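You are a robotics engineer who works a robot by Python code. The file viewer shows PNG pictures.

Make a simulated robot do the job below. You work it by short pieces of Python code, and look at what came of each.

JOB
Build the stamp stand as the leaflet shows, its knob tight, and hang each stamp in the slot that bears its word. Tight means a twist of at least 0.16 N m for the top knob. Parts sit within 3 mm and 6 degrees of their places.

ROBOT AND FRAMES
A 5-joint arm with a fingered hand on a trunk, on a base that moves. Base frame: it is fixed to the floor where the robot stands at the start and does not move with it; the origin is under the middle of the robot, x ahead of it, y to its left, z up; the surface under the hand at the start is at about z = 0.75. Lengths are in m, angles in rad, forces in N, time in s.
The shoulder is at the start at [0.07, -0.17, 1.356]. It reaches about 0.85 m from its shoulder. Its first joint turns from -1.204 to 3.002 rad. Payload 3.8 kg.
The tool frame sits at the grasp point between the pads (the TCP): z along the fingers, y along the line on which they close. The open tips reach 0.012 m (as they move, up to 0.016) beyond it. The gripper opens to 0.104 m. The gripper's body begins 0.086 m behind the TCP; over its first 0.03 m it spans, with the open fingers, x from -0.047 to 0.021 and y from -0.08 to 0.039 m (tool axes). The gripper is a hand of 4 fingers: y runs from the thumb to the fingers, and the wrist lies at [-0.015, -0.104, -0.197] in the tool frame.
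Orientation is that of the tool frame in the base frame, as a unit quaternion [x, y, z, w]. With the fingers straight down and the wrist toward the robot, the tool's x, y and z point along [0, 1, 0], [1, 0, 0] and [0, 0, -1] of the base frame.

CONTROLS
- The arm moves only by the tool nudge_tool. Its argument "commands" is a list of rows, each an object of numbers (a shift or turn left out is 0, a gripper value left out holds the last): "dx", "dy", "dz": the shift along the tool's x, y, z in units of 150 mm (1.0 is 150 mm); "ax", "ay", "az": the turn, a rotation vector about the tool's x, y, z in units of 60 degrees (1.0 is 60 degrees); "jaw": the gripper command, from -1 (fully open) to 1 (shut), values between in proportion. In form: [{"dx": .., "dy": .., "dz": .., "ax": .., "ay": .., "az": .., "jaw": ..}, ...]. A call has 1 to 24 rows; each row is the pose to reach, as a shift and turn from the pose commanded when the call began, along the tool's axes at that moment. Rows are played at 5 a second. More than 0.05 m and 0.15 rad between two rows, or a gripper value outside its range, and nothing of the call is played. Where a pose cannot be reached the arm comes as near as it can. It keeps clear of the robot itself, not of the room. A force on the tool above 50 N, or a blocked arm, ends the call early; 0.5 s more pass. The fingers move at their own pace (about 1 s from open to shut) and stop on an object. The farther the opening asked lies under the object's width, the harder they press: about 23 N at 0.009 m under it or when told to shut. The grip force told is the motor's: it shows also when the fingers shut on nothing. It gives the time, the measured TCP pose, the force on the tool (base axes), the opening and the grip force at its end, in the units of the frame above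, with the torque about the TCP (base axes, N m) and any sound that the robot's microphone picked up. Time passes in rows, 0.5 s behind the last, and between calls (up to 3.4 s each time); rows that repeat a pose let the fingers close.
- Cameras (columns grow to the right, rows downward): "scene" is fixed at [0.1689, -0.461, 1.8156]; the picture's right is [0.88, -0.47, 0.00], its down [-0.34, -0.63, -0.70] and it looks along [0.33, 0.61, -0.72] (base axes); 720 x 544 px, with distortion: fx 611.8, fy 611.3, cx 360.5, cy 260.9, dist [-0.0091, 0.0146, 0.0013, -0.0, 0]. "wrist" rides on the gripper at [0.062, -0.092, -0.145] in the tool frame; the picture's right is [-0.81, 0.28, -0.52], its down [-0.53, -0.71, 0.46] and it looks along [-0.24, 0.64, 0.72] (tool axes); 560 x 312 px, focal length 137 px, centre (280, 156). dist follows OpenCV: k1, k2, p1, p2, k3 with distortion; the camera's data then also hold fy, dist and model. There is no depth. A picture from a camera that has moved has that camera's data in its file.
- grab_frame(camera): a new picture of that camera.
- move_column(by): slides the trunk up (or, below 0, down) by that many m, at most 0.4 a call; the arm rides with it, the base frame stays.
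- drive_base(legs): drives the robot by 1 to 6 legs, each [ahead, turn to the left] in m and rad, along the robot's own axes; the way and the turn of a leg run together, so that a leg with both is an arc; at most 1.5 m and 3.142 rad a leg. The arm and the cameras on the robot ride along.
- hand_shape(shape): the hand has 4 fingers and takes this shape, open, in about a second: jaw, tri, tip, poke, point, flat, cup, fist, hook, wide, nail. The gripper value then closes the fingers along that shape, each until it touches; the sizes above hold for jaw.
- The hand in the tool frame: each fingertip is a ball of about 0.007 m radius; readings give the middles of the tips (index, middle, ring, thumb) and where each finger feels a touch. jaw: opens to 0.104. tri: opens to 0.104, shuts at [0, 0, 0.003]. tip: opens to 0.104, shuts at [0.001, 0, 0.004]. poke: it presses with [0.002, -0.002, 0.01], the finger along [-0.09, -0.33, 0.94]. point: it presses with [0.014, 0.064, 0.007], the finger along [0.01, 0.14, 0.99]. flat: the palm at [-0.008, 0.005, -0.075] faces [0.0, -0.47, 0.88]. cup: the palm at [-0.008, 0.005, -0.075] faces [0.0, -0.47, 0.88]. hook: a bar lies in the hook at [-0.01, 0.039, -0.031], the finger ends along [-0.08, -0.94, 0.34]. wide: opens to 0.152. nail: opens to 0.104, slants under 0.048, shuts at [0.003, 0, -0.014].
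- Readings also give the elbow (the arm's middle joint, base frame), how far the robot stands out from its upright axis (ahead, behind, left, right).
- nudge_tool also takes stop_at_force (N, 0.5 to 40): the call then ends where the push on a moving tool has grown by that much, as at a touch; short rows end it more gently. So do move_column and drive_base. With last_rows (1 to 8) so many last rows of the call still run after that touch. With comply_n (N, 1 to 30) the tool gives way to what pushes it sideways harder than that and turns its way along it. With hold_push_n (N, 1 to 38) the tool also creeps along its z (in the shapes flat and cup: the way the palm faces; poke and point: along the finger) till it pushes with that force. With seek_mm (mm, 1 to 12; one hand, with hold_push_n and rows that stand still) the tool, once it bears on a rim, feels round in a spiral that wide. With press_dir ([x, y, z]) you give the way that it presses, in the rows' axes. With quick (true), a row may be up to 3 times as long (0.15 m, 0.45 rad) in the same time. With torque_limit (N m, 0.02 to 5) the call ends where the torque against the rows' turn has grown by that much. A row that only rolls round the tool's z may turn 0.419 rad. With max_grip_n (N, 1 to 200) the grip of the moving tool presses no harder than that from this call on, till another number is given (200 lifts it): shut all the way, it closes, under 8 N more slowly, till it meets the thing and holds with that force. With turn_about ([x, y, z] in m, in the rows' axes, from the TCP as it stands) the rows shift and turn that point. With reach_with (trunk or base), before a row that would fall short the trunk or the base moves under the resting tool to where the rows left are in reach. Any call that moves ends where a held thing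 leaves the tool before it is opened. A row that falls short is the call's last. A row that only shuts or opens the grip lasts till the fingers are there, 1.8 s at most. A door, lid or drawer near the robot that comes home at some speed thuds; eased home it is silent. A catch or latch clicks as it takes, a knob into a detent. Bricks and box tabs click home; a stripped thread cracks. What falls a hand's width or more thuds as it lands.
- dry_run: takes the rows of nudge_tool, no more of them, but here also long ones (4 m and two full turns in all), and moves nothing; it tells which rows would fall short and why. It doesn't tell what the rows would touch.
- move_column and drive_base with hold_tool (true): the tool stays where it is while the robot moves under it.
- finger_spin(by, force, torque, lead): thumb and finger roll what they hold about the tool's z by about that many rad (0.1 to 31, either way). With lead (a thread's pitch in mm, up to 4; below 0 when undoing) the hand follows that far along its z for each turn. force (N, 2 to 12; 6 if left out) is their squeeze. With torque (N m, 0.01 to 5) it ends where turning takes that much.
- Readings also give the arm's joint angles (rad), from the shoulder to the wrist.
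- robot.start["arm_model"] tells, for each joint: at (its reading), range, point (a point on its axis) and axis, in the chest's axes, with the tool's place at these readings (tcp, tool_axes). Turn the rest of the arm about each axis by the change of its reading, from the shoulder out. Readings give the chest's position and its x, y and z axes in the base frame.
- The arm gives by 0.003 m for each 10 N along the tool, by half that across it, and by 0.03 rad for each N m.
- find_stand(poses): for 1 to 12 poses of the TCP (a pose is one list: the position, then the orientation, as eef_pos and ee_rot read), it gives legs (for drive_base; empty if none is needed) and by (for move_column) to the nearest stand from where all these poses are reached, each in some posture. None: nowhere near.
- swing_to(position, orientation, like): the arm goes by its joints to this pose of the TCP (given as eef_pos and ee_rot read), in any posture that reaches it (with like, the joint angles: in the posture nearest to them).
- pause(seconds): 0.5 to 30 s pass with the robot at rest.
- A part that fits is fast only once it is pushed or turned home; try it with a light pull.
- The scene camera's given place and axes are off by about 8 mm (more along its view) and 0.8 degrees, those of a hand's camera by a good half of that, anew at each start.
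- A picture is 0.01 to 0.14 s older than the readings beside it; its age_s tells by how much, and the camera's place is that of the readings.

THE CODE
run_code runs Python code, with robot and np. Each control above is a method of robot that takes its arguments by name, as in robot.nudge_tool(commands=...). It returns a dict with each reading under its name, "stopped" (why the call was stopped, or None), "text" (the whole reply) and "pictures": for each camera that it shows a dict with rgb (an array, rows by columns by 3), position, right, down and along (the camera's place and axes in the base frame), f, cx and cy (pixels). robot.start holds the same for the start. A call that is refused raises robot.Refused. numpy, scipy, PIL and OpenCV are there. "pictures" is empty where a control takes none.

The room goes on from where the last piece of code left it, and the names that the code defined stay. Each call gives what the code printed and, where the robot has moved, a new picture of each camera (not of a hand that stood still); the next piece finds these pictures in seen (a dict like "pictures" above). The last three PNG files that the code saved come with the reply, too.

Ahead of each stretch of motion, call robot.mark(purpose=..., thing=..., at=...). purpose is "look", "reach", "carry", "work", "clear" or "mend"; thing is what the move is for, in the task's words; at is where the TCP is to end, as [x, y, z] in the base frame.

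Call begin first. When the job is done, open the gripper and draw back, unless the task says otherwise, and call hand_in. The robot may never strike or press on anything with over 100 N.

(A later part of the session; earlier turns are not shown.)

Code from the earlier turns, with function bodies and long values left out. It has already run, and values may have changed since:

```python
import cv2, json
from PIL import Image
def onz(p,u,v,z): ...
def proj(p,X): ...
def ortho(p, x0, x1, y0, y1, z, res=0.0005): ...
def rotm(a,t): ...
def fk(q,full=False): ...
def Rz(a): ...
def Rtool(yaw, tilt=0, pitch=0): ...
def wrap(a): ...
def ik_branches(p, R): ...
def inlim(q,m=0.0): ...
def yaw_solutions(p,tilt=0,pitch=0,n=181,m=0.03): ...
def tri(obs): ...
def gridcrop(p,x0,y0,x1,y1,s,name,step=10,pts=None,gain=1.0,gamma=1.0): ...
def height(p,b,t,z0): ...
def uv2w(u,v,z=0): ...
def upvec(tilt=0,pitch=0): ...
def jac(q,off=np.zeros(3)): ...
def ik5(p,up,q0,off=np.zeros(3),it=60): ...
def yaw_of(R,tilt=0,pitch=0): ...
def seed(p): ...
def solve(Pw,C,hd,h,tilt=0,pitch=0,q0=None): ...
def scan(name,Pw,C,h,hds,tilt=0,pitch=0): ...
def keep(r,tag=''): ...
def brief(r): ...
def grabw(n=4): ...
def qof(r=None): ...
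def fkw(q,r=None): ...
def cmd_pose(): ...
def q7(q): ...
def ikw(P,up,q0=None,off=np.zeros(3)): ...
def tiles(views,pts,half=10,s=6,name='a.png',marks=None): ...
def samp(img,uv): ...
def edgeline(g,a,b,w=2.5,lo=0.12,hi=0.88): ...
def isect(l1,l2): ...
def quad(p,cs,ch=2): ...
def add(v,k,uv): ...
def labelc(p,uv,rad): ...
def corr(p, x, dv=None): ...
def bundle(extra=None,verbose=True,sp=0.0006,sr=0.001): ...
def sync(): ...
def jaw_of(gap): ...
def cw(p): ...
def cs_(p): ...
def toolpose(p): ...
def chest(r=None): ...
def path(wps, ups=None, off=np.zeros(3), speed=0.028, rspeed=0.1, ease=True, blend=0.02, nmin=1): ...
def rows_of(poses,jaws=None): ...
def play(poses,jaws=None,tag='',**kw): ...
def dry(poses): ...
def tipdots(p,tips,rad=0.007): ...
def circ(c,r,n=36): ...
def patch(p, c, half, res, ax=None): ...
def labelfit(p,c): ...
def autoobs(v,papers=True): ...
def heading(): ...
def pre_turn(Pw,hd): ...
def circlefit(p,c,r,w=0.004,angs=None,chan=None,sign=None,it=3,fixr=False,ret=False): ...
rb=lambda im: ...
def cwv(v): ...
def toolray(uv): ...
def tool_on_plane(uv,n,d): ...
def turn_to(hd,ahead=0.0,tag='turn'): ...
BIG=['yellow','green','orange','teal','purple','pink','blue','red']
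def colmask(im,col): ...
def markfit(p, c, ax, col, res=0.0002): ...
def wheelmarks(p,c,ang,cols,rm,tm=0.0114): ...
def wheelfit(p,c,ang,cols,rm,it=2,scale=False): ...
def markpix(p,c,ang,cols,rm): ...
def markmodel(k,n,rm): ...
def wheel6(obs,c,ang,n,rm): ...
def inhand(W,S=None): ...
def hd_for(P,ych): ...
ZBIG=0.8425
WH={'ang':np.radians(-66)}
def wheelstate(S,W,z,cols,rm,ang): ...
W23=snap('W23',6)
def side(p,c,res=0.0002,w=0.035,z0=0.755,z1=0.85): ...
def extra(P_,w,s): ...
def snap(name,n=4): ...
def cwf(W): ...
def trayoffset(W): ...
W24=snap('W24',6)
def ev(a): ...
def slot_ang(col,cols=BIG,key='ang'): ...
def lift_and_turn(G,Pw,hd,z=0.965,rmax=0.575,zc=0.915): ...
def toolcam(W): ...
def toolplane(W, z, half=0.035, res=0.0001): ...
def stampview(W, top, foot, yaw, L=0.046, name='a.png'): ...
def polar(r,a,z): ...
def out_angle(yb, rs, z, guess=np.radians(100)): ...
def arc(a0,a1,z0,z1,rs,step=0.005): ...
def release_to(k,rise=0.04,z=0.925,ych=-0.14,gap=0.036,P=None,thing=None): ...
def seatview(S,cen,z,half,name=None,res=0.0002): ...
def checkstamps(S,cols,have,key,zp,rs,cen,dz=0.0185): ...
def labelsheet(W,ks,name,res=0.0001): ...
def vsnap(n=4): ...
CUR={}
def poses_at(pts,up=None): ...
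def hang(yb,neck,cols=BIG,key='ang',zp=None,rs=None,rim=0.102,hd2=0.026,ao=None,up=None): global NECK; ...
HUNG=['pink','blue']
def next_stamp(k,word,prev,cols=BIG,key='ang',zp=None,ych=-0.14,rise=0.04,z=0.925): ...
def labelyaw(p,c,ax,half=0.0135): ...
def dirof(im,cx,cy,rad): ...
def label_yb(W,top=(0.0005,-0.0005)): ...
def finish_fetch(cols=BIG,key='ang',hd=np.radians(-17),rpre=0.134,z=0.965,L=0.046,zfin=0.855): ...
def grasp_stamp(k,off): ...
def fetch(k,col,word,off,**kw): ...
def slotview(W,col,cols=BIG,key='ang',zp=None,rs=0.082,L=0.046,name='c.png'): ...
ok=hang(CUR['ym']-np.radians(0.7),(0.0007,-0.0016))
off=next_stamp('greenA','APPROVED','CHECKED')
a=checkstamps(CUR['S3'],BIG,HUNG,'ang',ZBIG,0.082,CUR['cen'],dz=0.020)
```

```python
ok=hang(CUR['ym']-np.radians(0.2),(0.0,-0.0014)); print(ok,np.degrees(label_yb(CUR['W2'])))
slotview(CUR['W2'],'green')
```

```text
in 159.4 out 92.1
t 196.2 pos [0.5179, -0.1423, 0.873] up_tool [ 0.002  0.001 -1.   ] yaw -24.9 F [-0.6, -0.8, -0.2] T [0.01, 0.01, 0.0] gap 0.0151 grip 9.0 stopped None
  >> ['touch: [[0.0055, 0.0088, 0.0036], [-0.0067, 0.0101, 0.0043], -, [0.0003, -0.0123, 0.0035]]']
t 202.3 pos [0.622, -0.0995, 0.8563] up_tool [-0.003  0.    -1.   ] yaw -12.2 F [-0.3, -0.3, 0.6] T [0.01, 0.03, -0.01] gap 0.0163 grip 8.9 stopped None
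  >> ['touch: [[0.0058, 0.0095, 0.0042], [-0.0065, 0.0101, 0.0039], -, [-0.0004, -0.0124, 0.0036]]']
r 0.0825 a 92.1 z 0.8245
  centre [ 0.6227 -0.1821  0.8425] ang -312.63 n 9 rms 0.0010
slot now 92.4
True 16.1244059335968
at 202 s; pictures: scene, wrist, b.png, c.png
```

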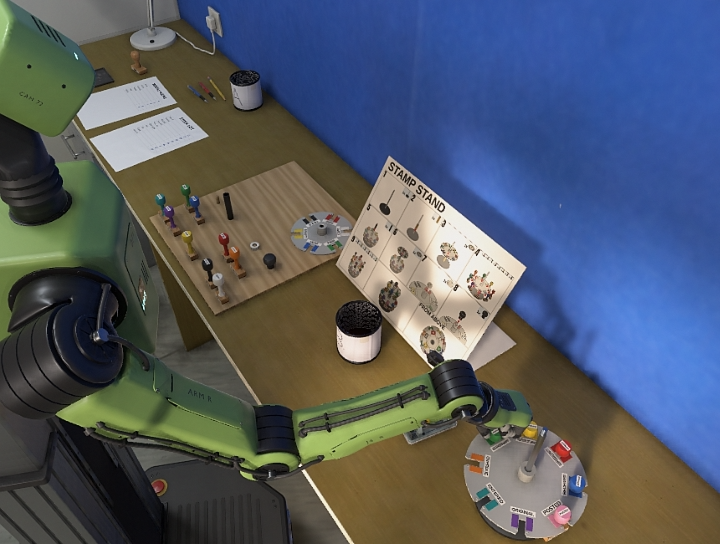

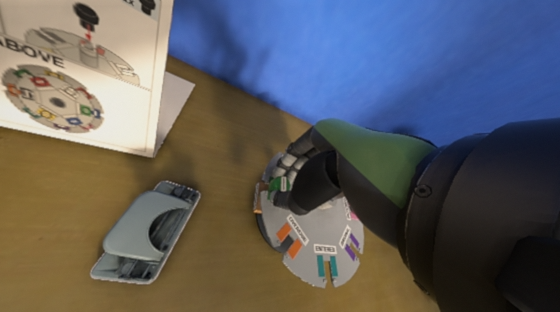

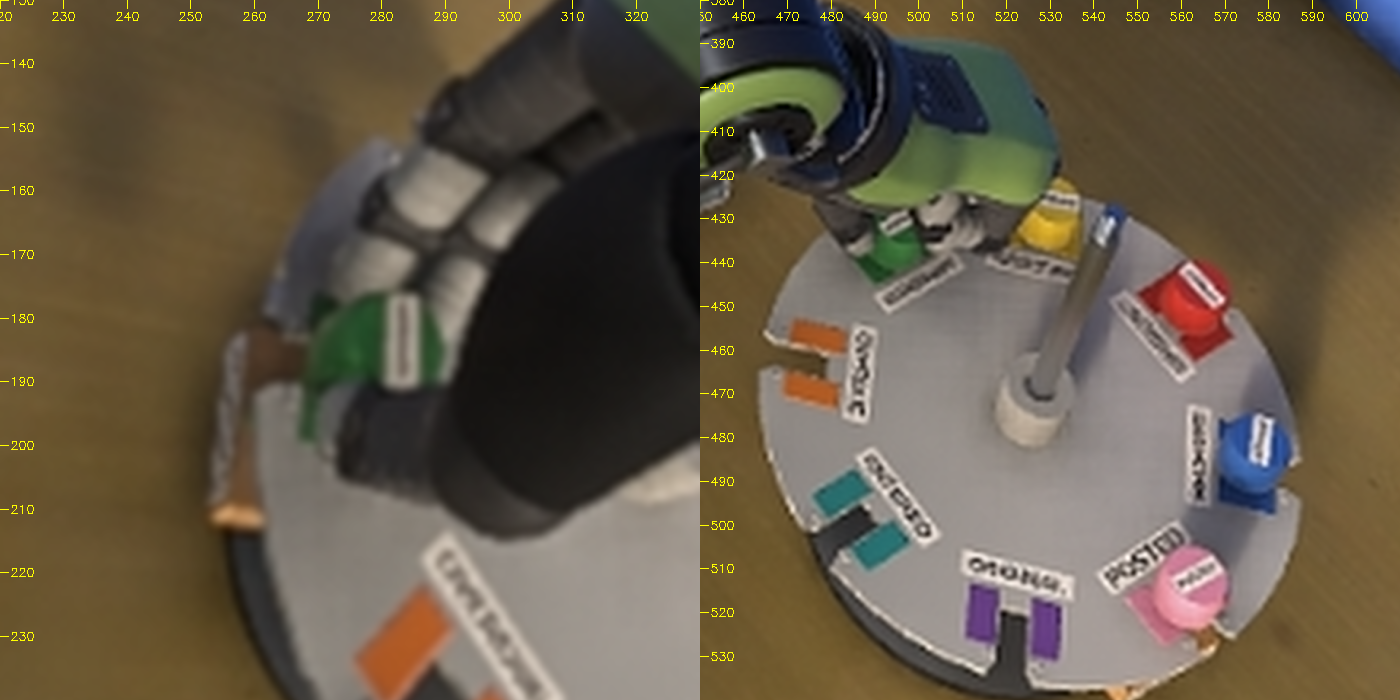

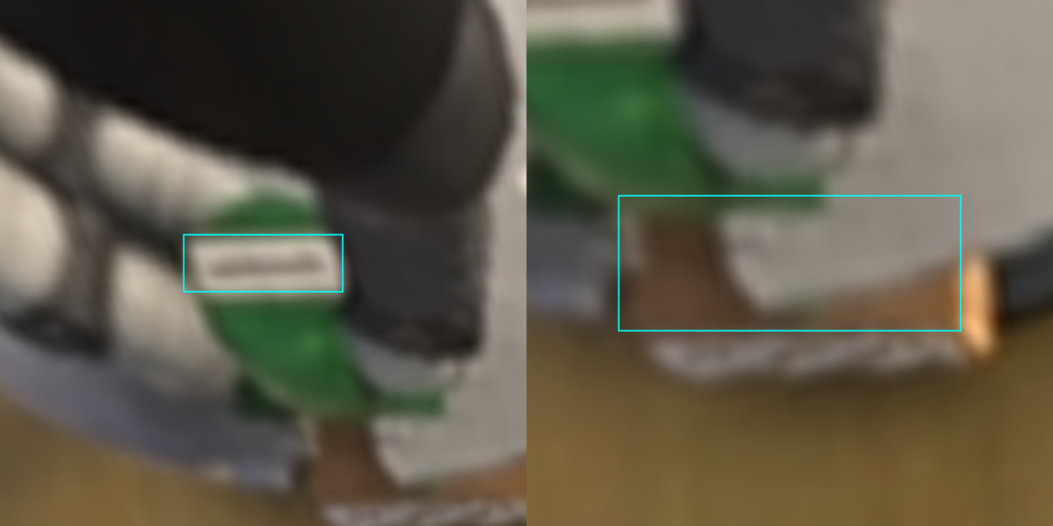

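```python
HUNG.append('green')
off=next_stamp('orange','OVERDUE','APPROVED'); print(off)
a=checkstamps(CUR['S3'],BIG,HUNG,'ang',ZBIG,0.082,CUR['cen'],dz=0.020)
Image.fromarray(cv2.resize(a,None,fx=1.4,fy=1.4)).save('c.png')
if np.linalg.norm(off)<0.003: fetch('orange','orange','OVERDUE',off)
```

```text
t 206.0 pos [0.444, -0.0629, 0.9239] up_tool [-0.002 -0.001 -1.   ] yaw -14.1 F [-0.4, 0.4, -0.9] T [-0.03, 0.03, -0.01] gap 0.0361 grip 0.0 stopped None
t 209.7 pos [0.3893, 0.5526, 0.9251] up_tool [ 0.  0. -1.] yaw 64.8 F [0.4, 0.2, 0.6] T [0.05, 0.0, -0.03] gap 0.0361 grip 0.1 stopped None
base [0.0433, 0.2108, 1.068] [0.0425, 0.2113, 1.276] hd 61.08 gain 0.985
  centre [ 0.6225 -0.1822  0.8425] ang -312.47 n 10 rms 0.0010
offsets [('teal', [-0.1, -1.4]), ('purple', [0.3, -1.6]), ('yellowA', [0.1, -1.0]), ('black', [-0.2, -0.9]), ('greenB', [-0.4, -2.0]), ('blueB1', [-0.2, -1.6]), ('redB2', [-0.3, -0.6]), ('orange', [-0.4, -0.6])]
[-0.0002 -0.0012  0.    ]
t 213.2 pos [0.3762, 0.5612, 0.8318] up_tool [-0.003 -0.004 -1.   ] yaw 67.3 F [-0.7, -0.2, -0.2] T [0.03, 0.02, 0.0] gap 0.0184 grip 9.0 stopped None
  >> ['mean force: [-0.03, -0.07, 0.05]', 'touch: [[0.0063, 0.0099, 0.0032], [-0.007, 0.0086, 0.0043], -, [0.0018, -0.0119, 0.0022]]']
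[[0.0084, 0.0138, 0.0035], [-0.0085, 0.0124, 0.0036], [-0.0251, -0.0066, -0.0619], [0.0001, -0.0185, 0.0018]]
slot at 137.53116572197953
t 215.4 pos [0.4389, 0.6187, 0.9674] up_tool [-0.001  0.002 -1.   ] yaw 62.2 F [-0.3, 0.5, -0.2] T [0.02, -0.02, -0.03] gap 0.0184 grip 9.1 stopped None
  >> ['touch: [[0.0063, 0.0098, 0.0029], [-0.0073, 0.0079, 0.0042], -, [0.0011, -0.0122, 0.001]]']
t 219.1 pos [0.5168, -0.1026, 0.9681] up_tool [-0.001  0.002 -1.   ] yaw -17.4 F [-0.7, 0.7, -0.2] T [-0.01, 0.01, 0.02] gap 0.0184 grip 8.9 stopped None
base [0.0407, 0.2108, -0.317] [0.0425, 0.2111, 1.276] hd -18.20 gain 1.026
  >> ['touch: [[0.0058, 0.0103, 0.0032], [-0.0066, 0.009, 0.005], -, [0.0, -0.0118, 0.0016]]']
yb expected 29.4 measured 21.5 [[0.009, 0.0137, 0.0023], [-0.0099, 0.0135, 0.0043], [-0.0247, -0.0044, -0.0663], [-0.0005, -0.0172, 0.0014]]
at 219 s; pictures: scene, wrist, c.png, a.png
```

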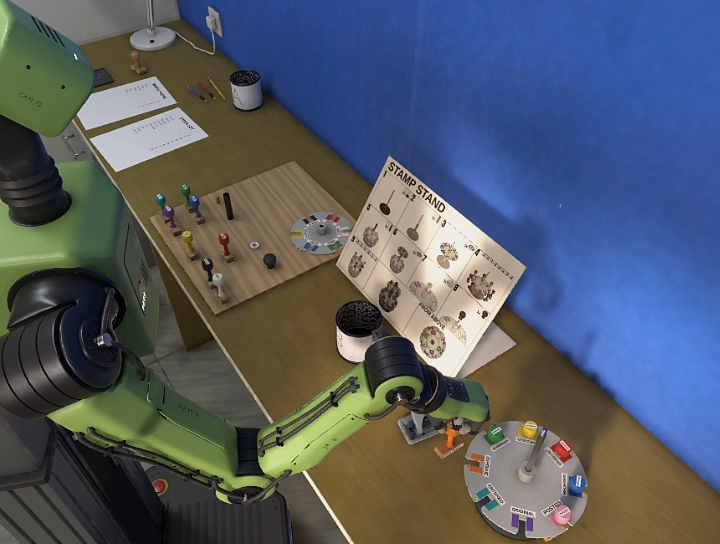

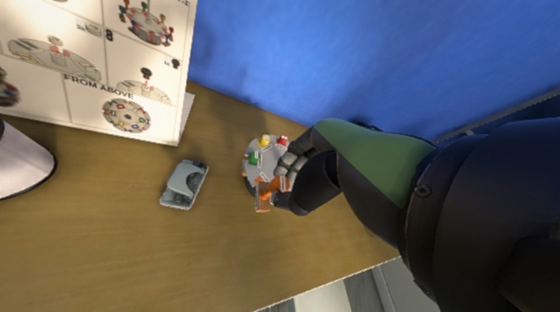

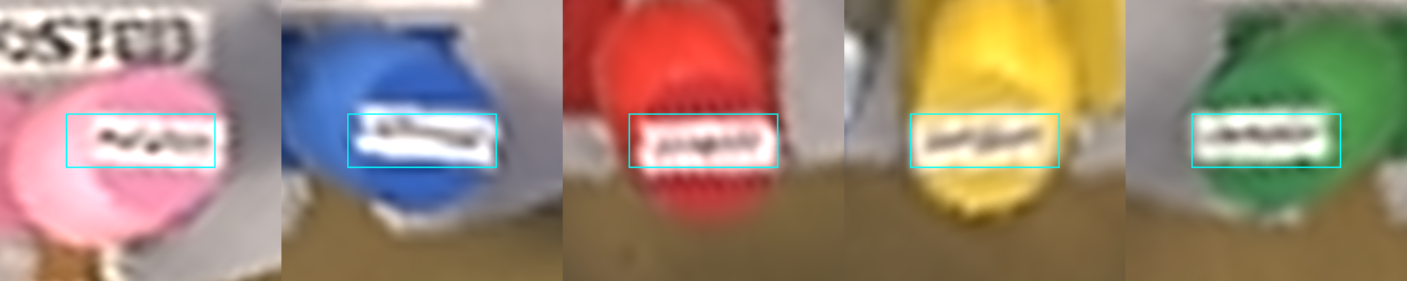

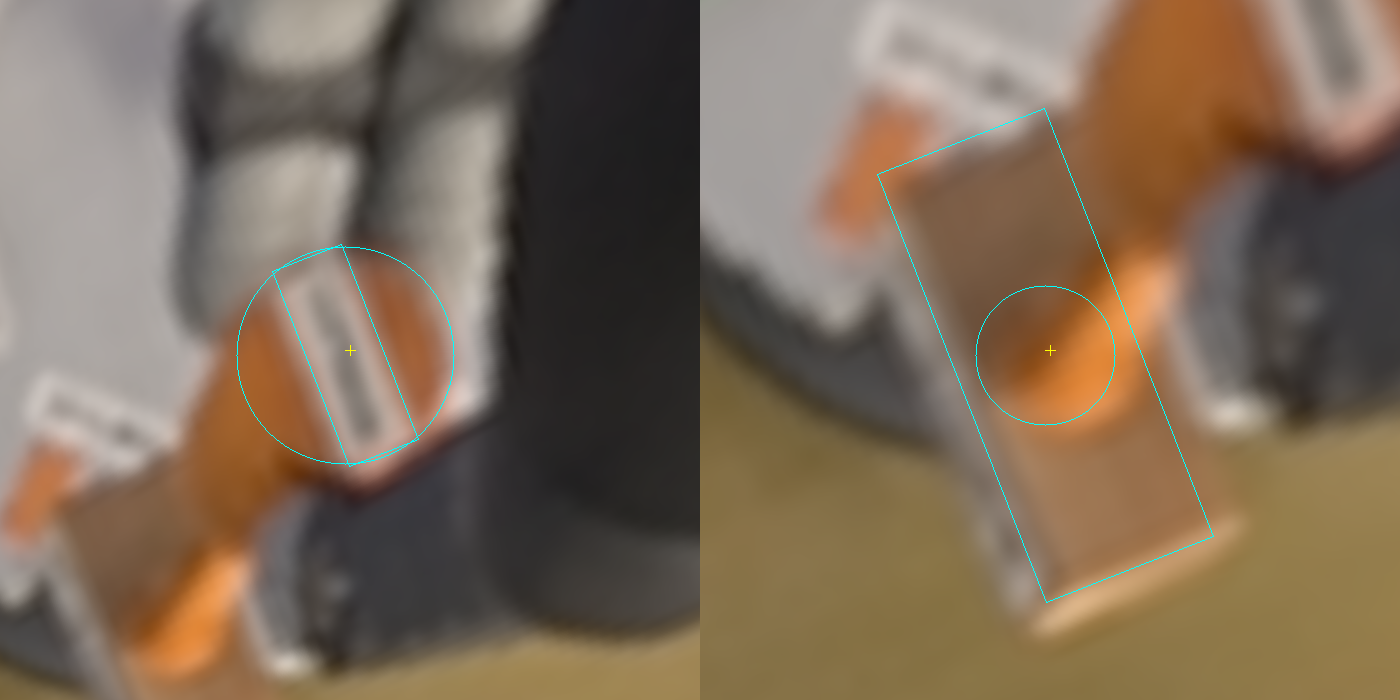

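```python
ok=hang(CUR['ym']+np.radians(0.5),(0.0,-0.0016)); print(ok,np.degrees(label_yb(CUR['W2'])))
slotview(CUR['W2'],'orange')
```

```text
in 137.5 out 99.5
t 221.0 pos [0.5401, -0.1058, 0.8734] up_tool [-0.002  0.003 -1.   ] yaw -16.4 F [0.0, 0.2, 0.2] T [-0.03, -0.01, -0.05] gap 0.0184 grip 9.0 stopped None
  >> ['touch: [[0.0052, 0.01, 0.0033], [-0.007, 0.0096, 0.0041], -, [0.0006, -0.012, 0.0016]]']
t 225.5 pos [0.6104, -0.1011, 0.8558] up_tool [ 0.  0. -1.] yaw -12.7 F [-0.7, -0.6, 0.6] T [-0.01, 0.0, 0.0] gap 0.0183 grip 9.0 stopped None
  >> ['touch: [[0.0058, 0.0108, 0.0029], [-0.007, 0.0082, 0.004], -, [0.0003, -0.0117, 0.0015]]']
r 0.0825 a 99.5 z 0.8245
  centre [ 0.6221 -0.1822  0.8425] ang -350.32 n 7 rms 0.0008
slot now 99.7
True 21.503363056254074
at 226 s; pictures: scene, wrist, b.png, c.png
```

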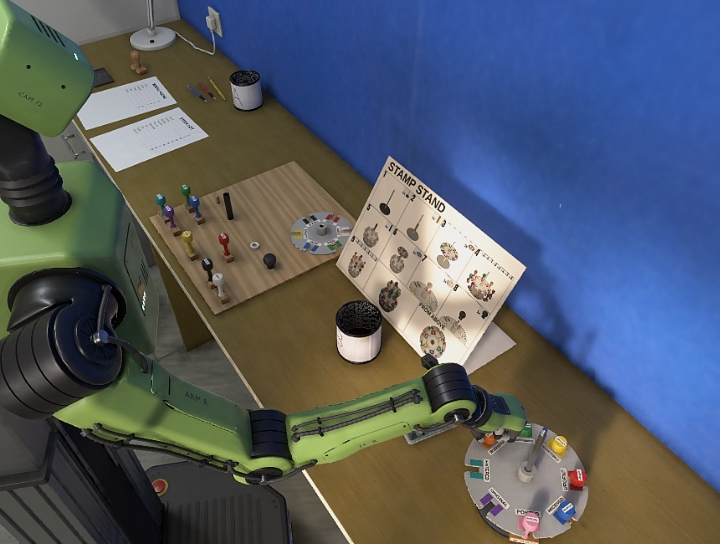

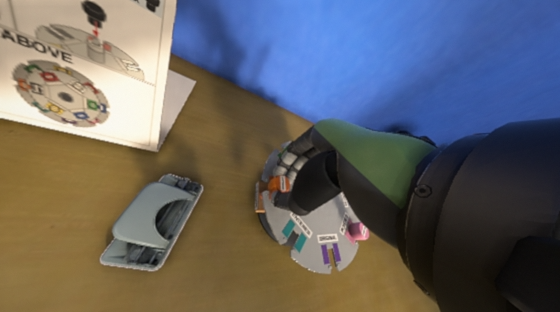

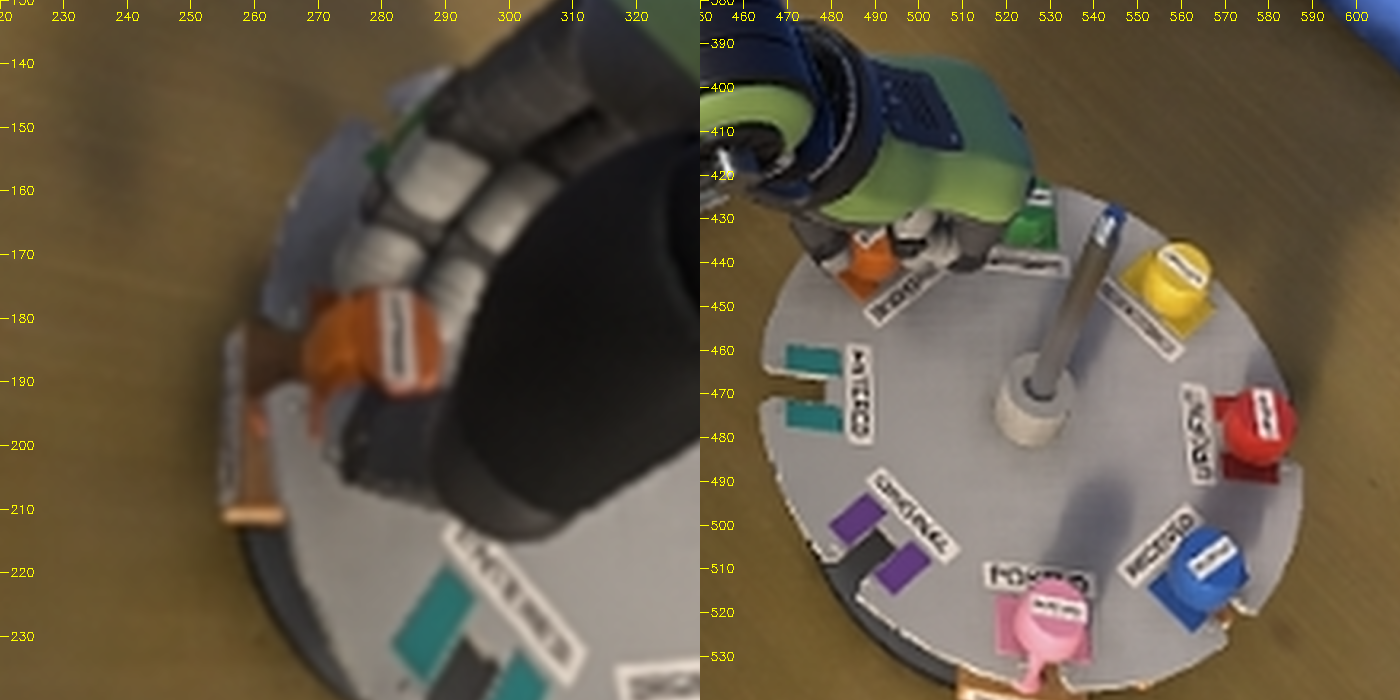

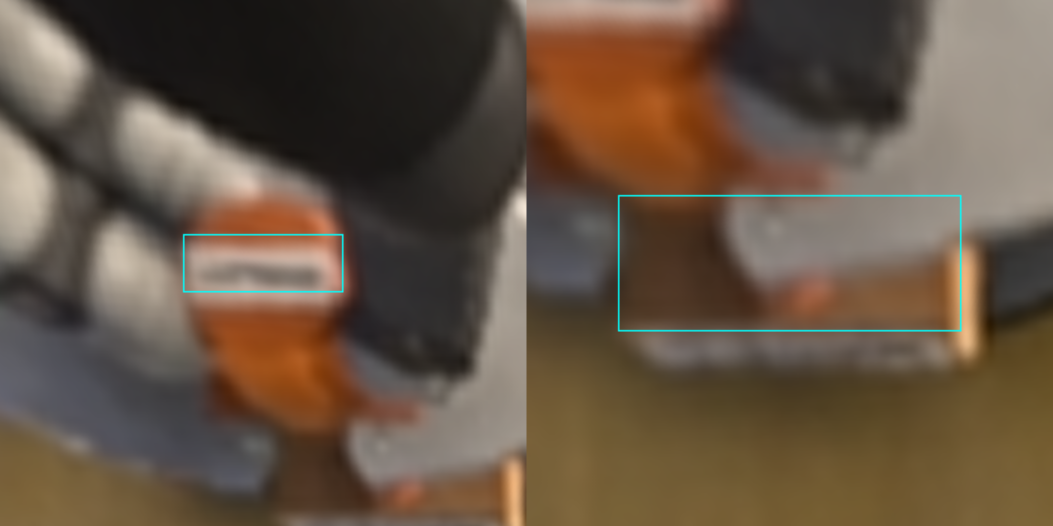

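```python
HUNG.append('orange')
off=next_stamp('teal','ENTERED','OVERDUE'); print(off)
a=checkstamps(CUR['S3'],BIG,HUNG,'ang',ZBIG,0.082,CUR['cen'],dz=0.020)
Image.fromarray(cv2.resize(a,None,fx=1.2,fy=1.2)).save('c.png')
if np.linalg.norm(off)<0.003: fetch('teal','teal','ENTERED',off*0.7)
```

```text
t 228.4 pos [0.5395, -0.0791, 0.9245] up_tool [ 0.002  0.007 -1.   ] yaw -11.7 F [-0.3, -0.3, -0.5] T [0.04, 0.02, 0.0] gap 0.0368 grip 0.3 stopped None
t 233.0 pos [0.277, 0.7394, 0.9248] up_tool [-0.002  0.004 -1.   ] yaw 85.2 F [-0.6, 0.3, -0.5] T [0.01, -0.01, 0.0] gap 0.0368 grip 0.0 stopped None
base [0.0405, 0.2107, 1.371] [0.0417, 0.2124, 1.2754] hd 78.25 gain 0.977
  centre [ 0.622  -0.1824  0.8425] ang -350.53 n 10 rms 0.0010
offsets [('teal', [-0.7, -1.6]), ('purple', [-0.6, -1.0]), ('yellowA', [-0.6, -1.2])]
[-0.0006 -0.0012  0.    ]
t 236.7 pos [0.2778, 0.8291, 0.8318] up_tool [ 0.004 -0.006 -1.   ] yaw 85.8 F [-0.7, 0.8, 0.2] T [0.01, -0.03, 0.0] gap 0.019 grip 8.3 stopped None
  >> ['mean force: [0.04, 0.03, 0.1]', 'touch: [[0.0064, 0.011, 0.0039], [-0.0054, 0.0098, 0.0042], -, [0.0005, -0.0113, 0.0023]]']
[[0.0091, 0.0161, 0.0036], [-0.0094, 0.0138, 0.0027], [-0.0251, -0.0074, -0.0579], [0.0001, -0.0175, 0.0016]]
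slot at 144.47034437112768
t 239.3 pos [0.3148, 0.7117, 0.9679] up_tool [-0.004 -0.003 -1.   ] yaw 75.7 F [0.1, -0.4, 0.2] T [0.01, -0.01, 0.01] gap 0.0171 grip 8.3 stopped None
  >> ['touch: [[0.007, 0.0103, 0.0042], [-0.0053, 0.0089, 0.0047], -, [0.0008, -0.0117, 0.0029]]']
t 243.7 pos [0.5227, -0.0943, 0.9684] up_tool [ 0.     0.003 -1.   ] yaw -18.0 F [0.9, 0.4, -1.3] T [0.01, 0.02, 0.01] gap 0.0171 grip 8.8 stopped None
base [0.0419, 0.2118, -0.27] [0.0415, 0.2123, 1.2754] hd -15.59 gain 0.995
  >> ['touch: [[0.0069, 0.0094, 0.0042], [-0.0053, 0.0089, 0.0043], -, [-0.0005, -0.0108, 0.0014]]']
yb expected 11.0 measured 8.6 [[0.009, 0.0153, 0.0039], [-0.0092, 0.0129, 0.0045], [-0.0247, -0.0036, -0.0652], [0.0001, -0.0167, 0.0027]]
at 244 s; pictures: scene, wrist, c.png, a.png
```

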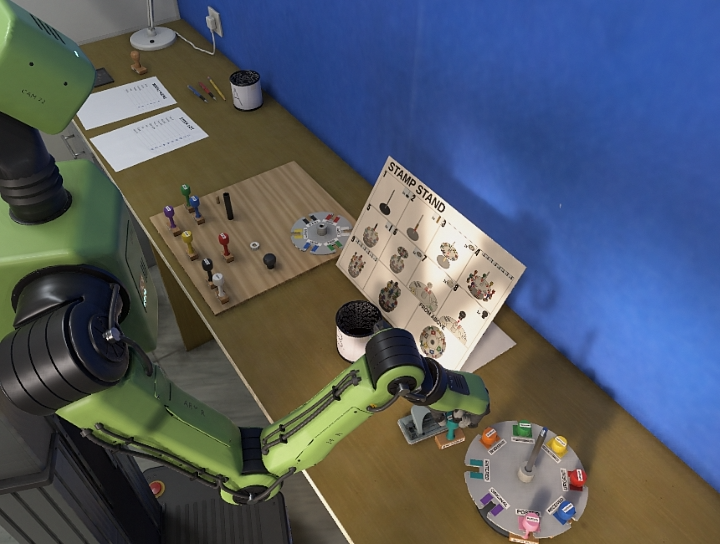

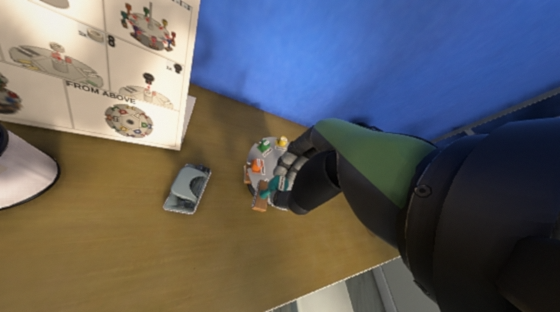

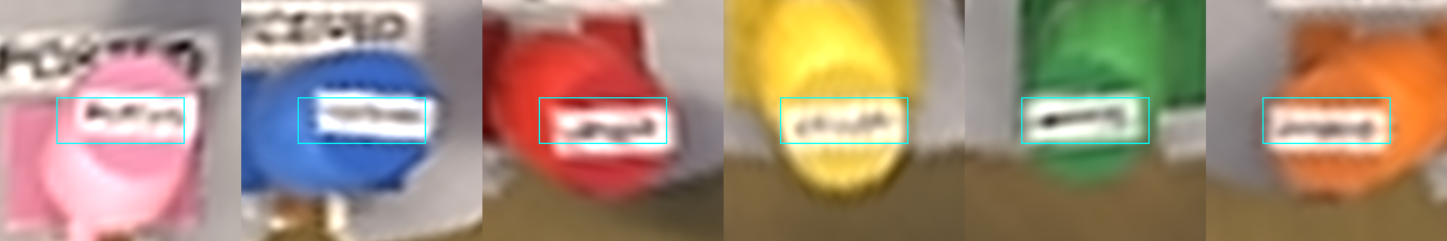

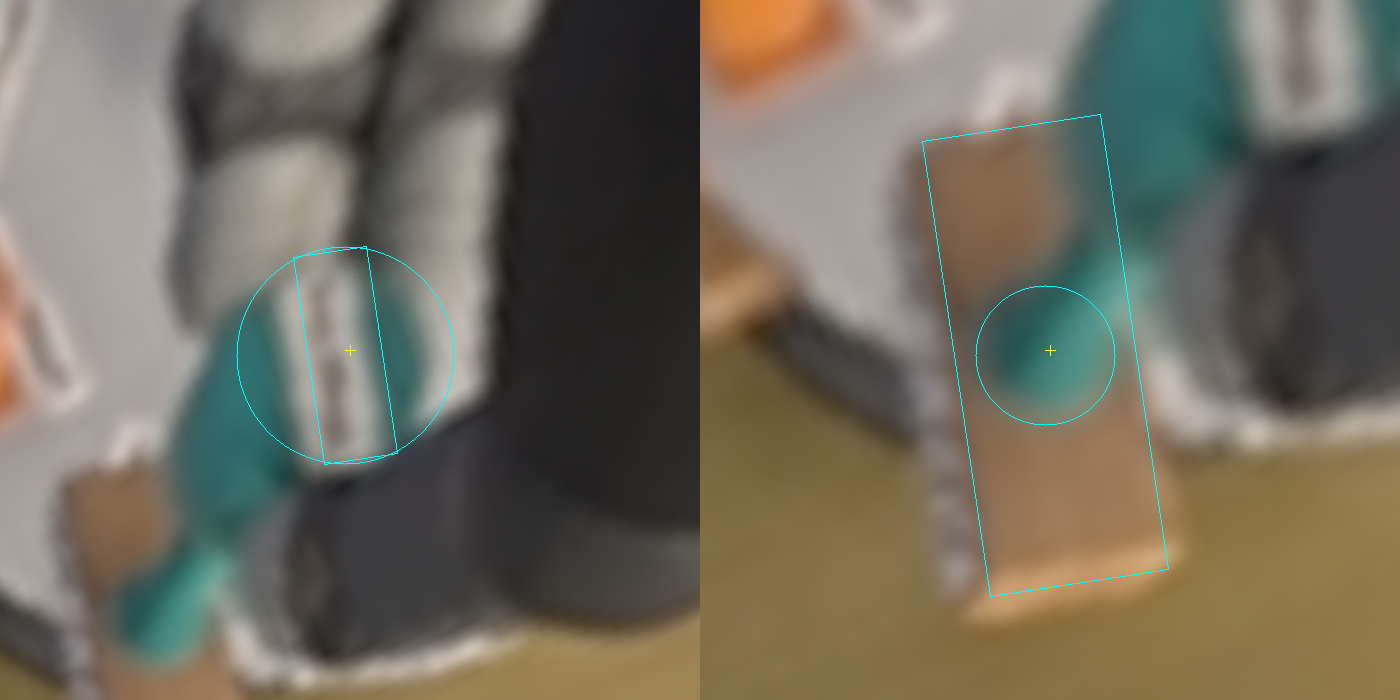

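```python
ok=hang(CUR['ym']+np.radians(0.3),(0.001,-0.0007)); print(ok,np.degrees(label_yb(CUR['W2'],(0.002,-0.001))))
slotview(CUR['W2'],'teal')
```

```text
in 144.5 out 85.0
t 245.6 pos [0.5297, -0.1157, 0.8733] up_tool [-0.001 -0.003 -1.   ] yaw -21.3 F [-0.7, 0.0, -0.4] T [-0.01, 0.02, 0.02] gap 0.0171 grip 9.0 stopped None
  >> ['touch: [[0.0071, 0.0102, 0.0037], [-0.0063, 0.0084, 0.0038], -, [0.0, -0.0108, 0.0028]]']
t 251.5 pos [0.6311, -0.1002, 0.8549] up_tool [ 0.001 -0.002 -1.   ] yaw -13.8 F [-0.1, 0.2, 0.4] T [0.01, -0.02, 0.03] gap 0.0173 grip 9.4 stopped None
  >> ['touch: [[0.0069, 0.0107, 0.0036], [-0.0054, 0.0099, 0.0037], -, [0.0002, -0.0104, 0.002]]']
r 0.0825 a 85.0 z 0.8245
  centre [ 0.623  -0.1823  0.8425] ang -409.18 n 4 rms 0.0003
slot now 85.8
True 11.205247153178284
at 251 s; pictures: scene, wrist, b.png, c.png
```

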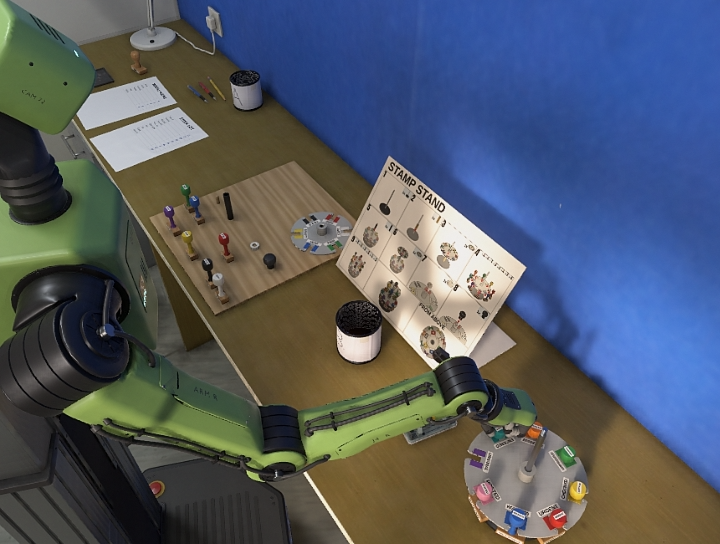

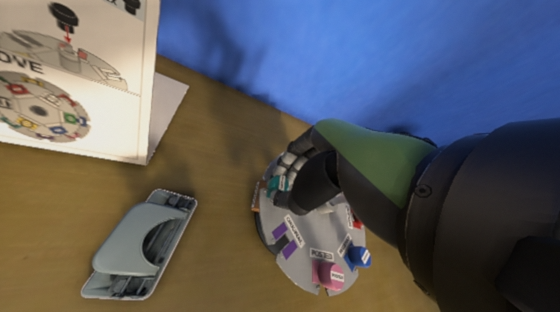

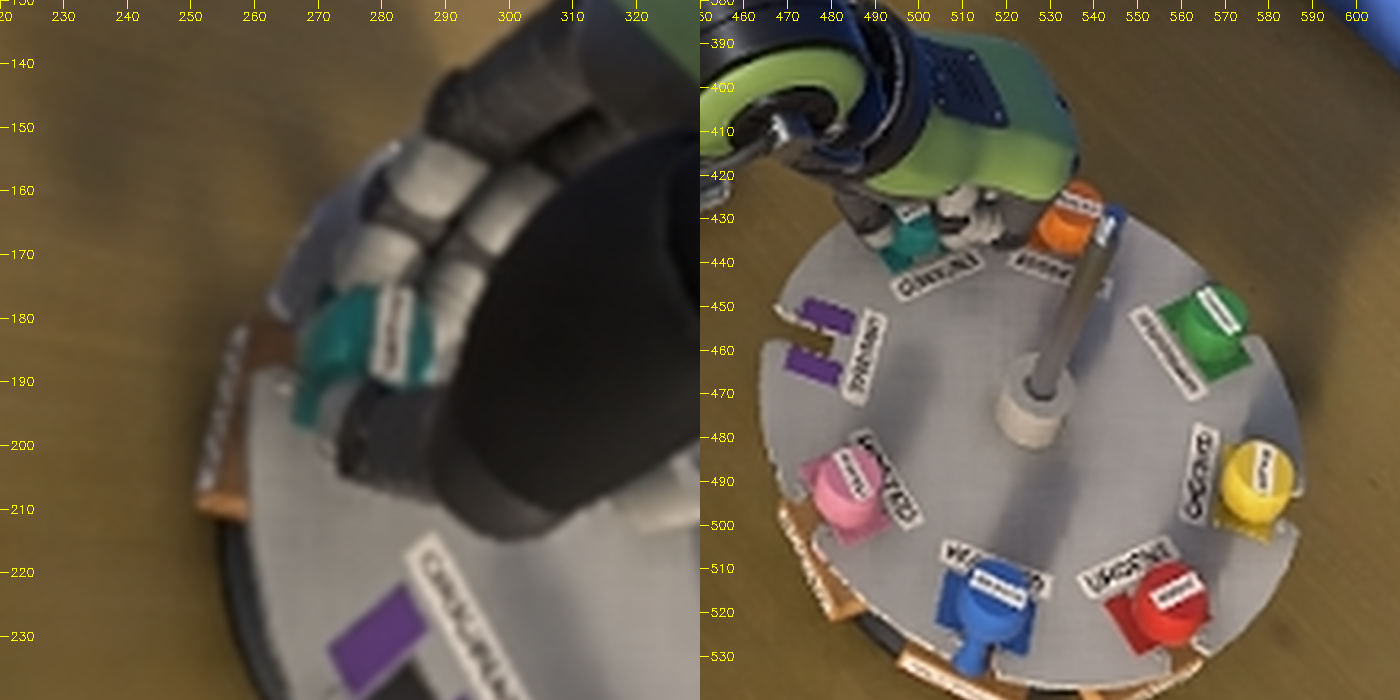

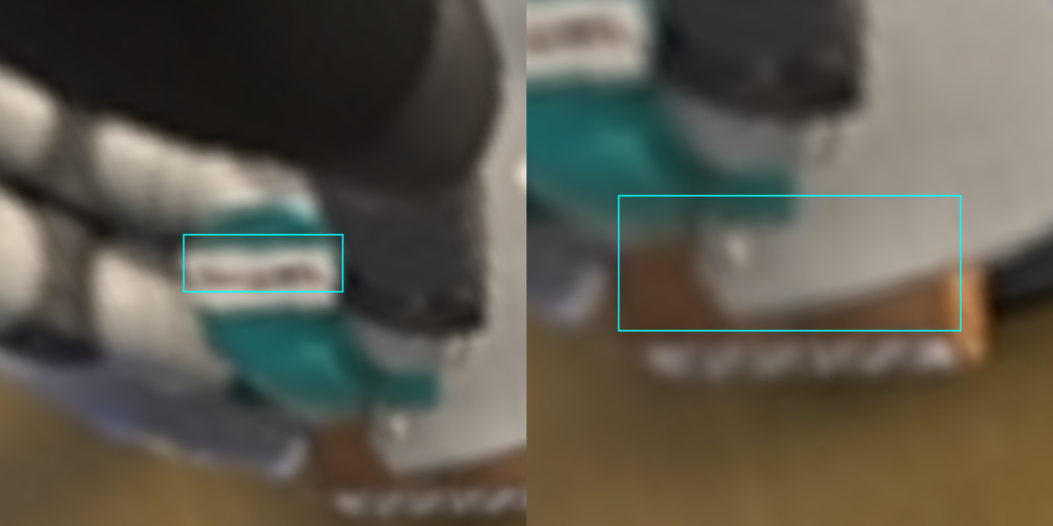

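```python
HUNG.append('teal')
off=next_stamp('purple','ORIGINAL','ENTERED'); print(off)
a=checkstamps(CUR['S3'],BIG,HUNG,'ang',ZBIG,0.082,CUR['cen'],dz=0.0215)
Image.fromarray(cv2.resize(a,None,fx=1.1,fy=1.1)).save('c.png')
if np.linalg.norm(off)<0.003: fetch('purple','purple','ORIGINAL',off*0.7)
```

```text
t 254.5 pos [0.5467, -0.0652, 0.9246] up_tool [ 0.001  0.006 -1.   ] yaw -11.0 F [0.5, 0.4, -1.1] T [0.0, 0.01, -0.01] gap 0.0372 grip 0.0 stopped None
t 259.1 pos [0.2693, 0.7399, 0.9247] up_tool [ 0.002  0.004 -1.   ] yaw 84.5 F [-0.3, 0.3, 0.6] T [0.0, -0.01, 0.04] gap 0.0372 grip 0.0 stopped None
base [0.0418, 0.2128, 1.402] [0.0415, 0.2124, 1.2754] hd 79.89 gain 1.008
  centre [ 0.6226 -0.1835  0.8425] ang -409.64 n 5 rms 0.0009
offsets [('purple', [-0.5, -0.8]), ('yellowA', [-0.1, -0.8])]
[-0.0003 -0.0008  0.    ]
t 262.7 pos [0.2838, 0.7741, 0.8328] up_tool [-0.    -0.002 -1.   ] yaw 82.4 F [0.9, -0.9, 0.3] T [0.0, -0.01, 0.01] gap 0.0176 grip 8.8 stopped None
  >> ['mean force: [-0.1, -0.04, 0.06]', 'touch: [[0.007, 0.0116, 0.0038], [-0.0048, 0.0099, 0.0047], -, [0.001, -0.0106, 0.0031]]']
[[0.0092, 0.0173, 0.0042], [-0.0082, 0.0138, 0.0035], [-0.0248, -0.0072, -0.0621], [0.0015, -0.0163, 0.0031]]
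slot at 130.36245413111453
t 264.6 pos [0.2721, 0.738, 0.9692] up_tool [-0.002  0.006 -1.   ] yaw 84.0 F [-0.7, 0.0, -0.3] T [-0.03, 0.0, -0.03] gap 0.0177 grip 9.2 stopped None
  >> ['touch: [[0.0066, 0.0117, 0.0044], [-0.0043, 0.01, 0.0037], -, [0.0006, -0.0114, 0.0036]]']
t 268.8 pos [0.5465, -0.0628, 0.9683] up_tool [ 0.     0.003 -1.   ] yaw -11.0 F [-0.8, 0.0, -1.1] T [0.01, 0.0, 0.0] gap 0.0177 grip 9.1 stopped None
base [0.0395, 0.2117, -0.263] [0.0412, 0.212, 1.2754] hd -15.08 gain 0.990
  >> ['touch: [[0.0069, 0.0118, 0.0026], [-0.0058, 0.01, 0.0044], -, [-0.0002, -0.0098, 0.0031]]']
yb expected 14.3 measured 7.7 [[0.0092, 0.0173, 0.0042], [-0.0095, 0.0133, 0.0042], [-0.0251, -0.005, -0.0661], [0.0015, -0.0163, 0.0031]]
at 269 s; pictures: scene, wrist, c.png, a.png
```

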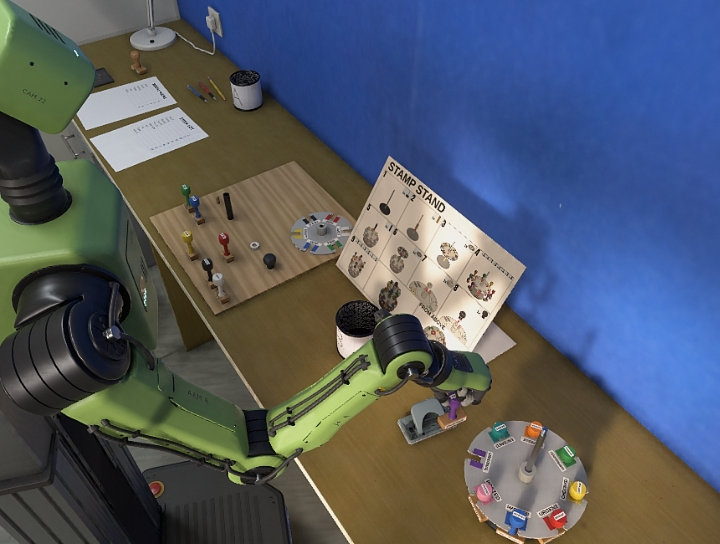

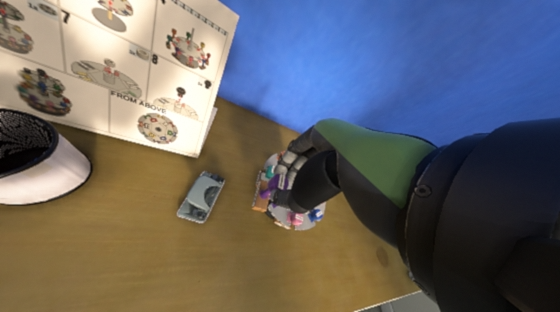

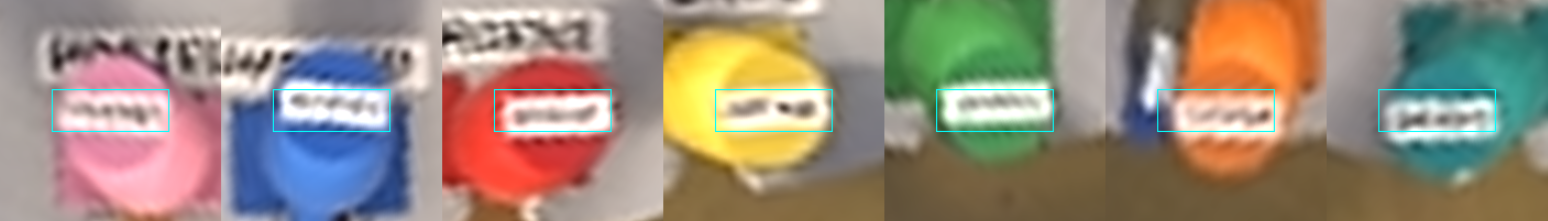

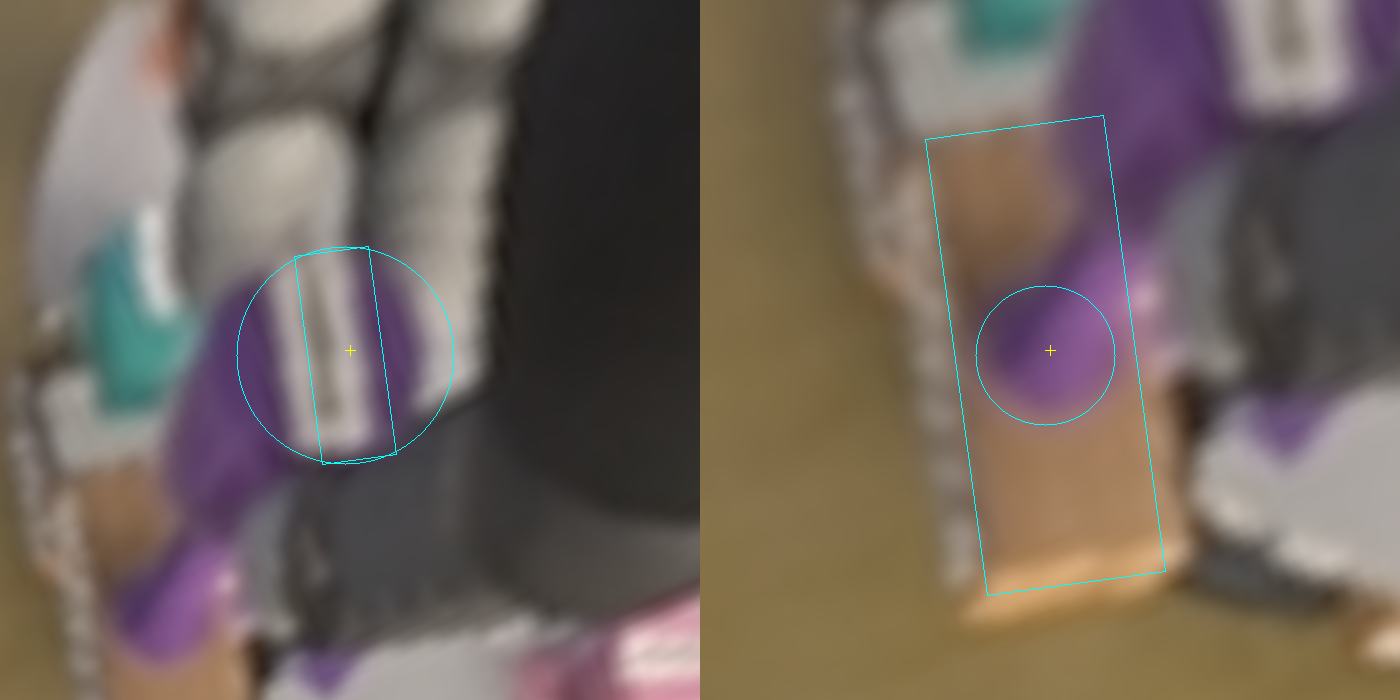

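```python
WCS=np.array([0.6224,-0.1823,0])
def slot_direct(S,col,cols=BIG,key='ang',zp=None,rm=0.0815,cen=None):
    zp=ZBIG if zp is None else zp; cen=WCS if cen is None else cen
    mk=wheelmarks(cs_(S),[cen[0],cen[1],zp],WH[key],cols,rm); i=cols.index(col)
    if (i,1) in mk and (i,-1) in mk:
        d=(mk[(i,1)]+mk[(i,-1)])/2-cen; return np.arctan2(d[1],d[0]),np.hypot(*d[:2])
a=slot_direct(CUR['S3'],'purple'); print(a and (np.degrees(a[0]),a[1]))
if a: WH['ang']=a[0]-4*np.pi/4
ok=hang(CUR['ym']+np.radians(0.8),(0.001,-0.0001)); print(ok,np.degrees(label_yb(CUR['W2'],(0.0025,0))))
slotview(CUR['W2'],'purple')
```

```text
(np.float64(130.61809233873728), np.float64(0.08099788080216709))
in 130.6 out 84.3
t 270.7 pos [0.5481, -0.0966, 0.8704] up_tool [-0.004 -0.001 -1.   ] yaw -17.1 F [0.0, -0.5, 0.0] T [0.03, 0.0, 0.04] gap 0.0176 grip 8.5 stopped None
  >> ['touch: [[0.0074, 0.012, 0.002], [-0.0058, 0.0101, 0.004], -, [-0.0002, -0.0096, 0.0028]]']
t 275.6 pos [0.6306, -0.1012, 0.855] up_tool [ 0.003 -0.    -1.   ] yaw -14.2 F [-0.7, 0.2, 0.5] T [-0.02, -0.01, 0.0] gap 0.0175 grip 9.4 stopped None
  >> ['touch: [[0.0064, 0.0116, 0.0026], [-0.0063, 0.0099, 0.0036], -, [0.0004, -0.01, 0.0028]]']
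r 0.0825 a 84.3 z 0.8245
  centre [ 0.6226 -0.1826  0.8425] ang -94.90 n 7 rms 0.0017
slot now 85.1
True 8.02711488784716
at 276 s; pictures: scene, wrist, b.png, c.png
```

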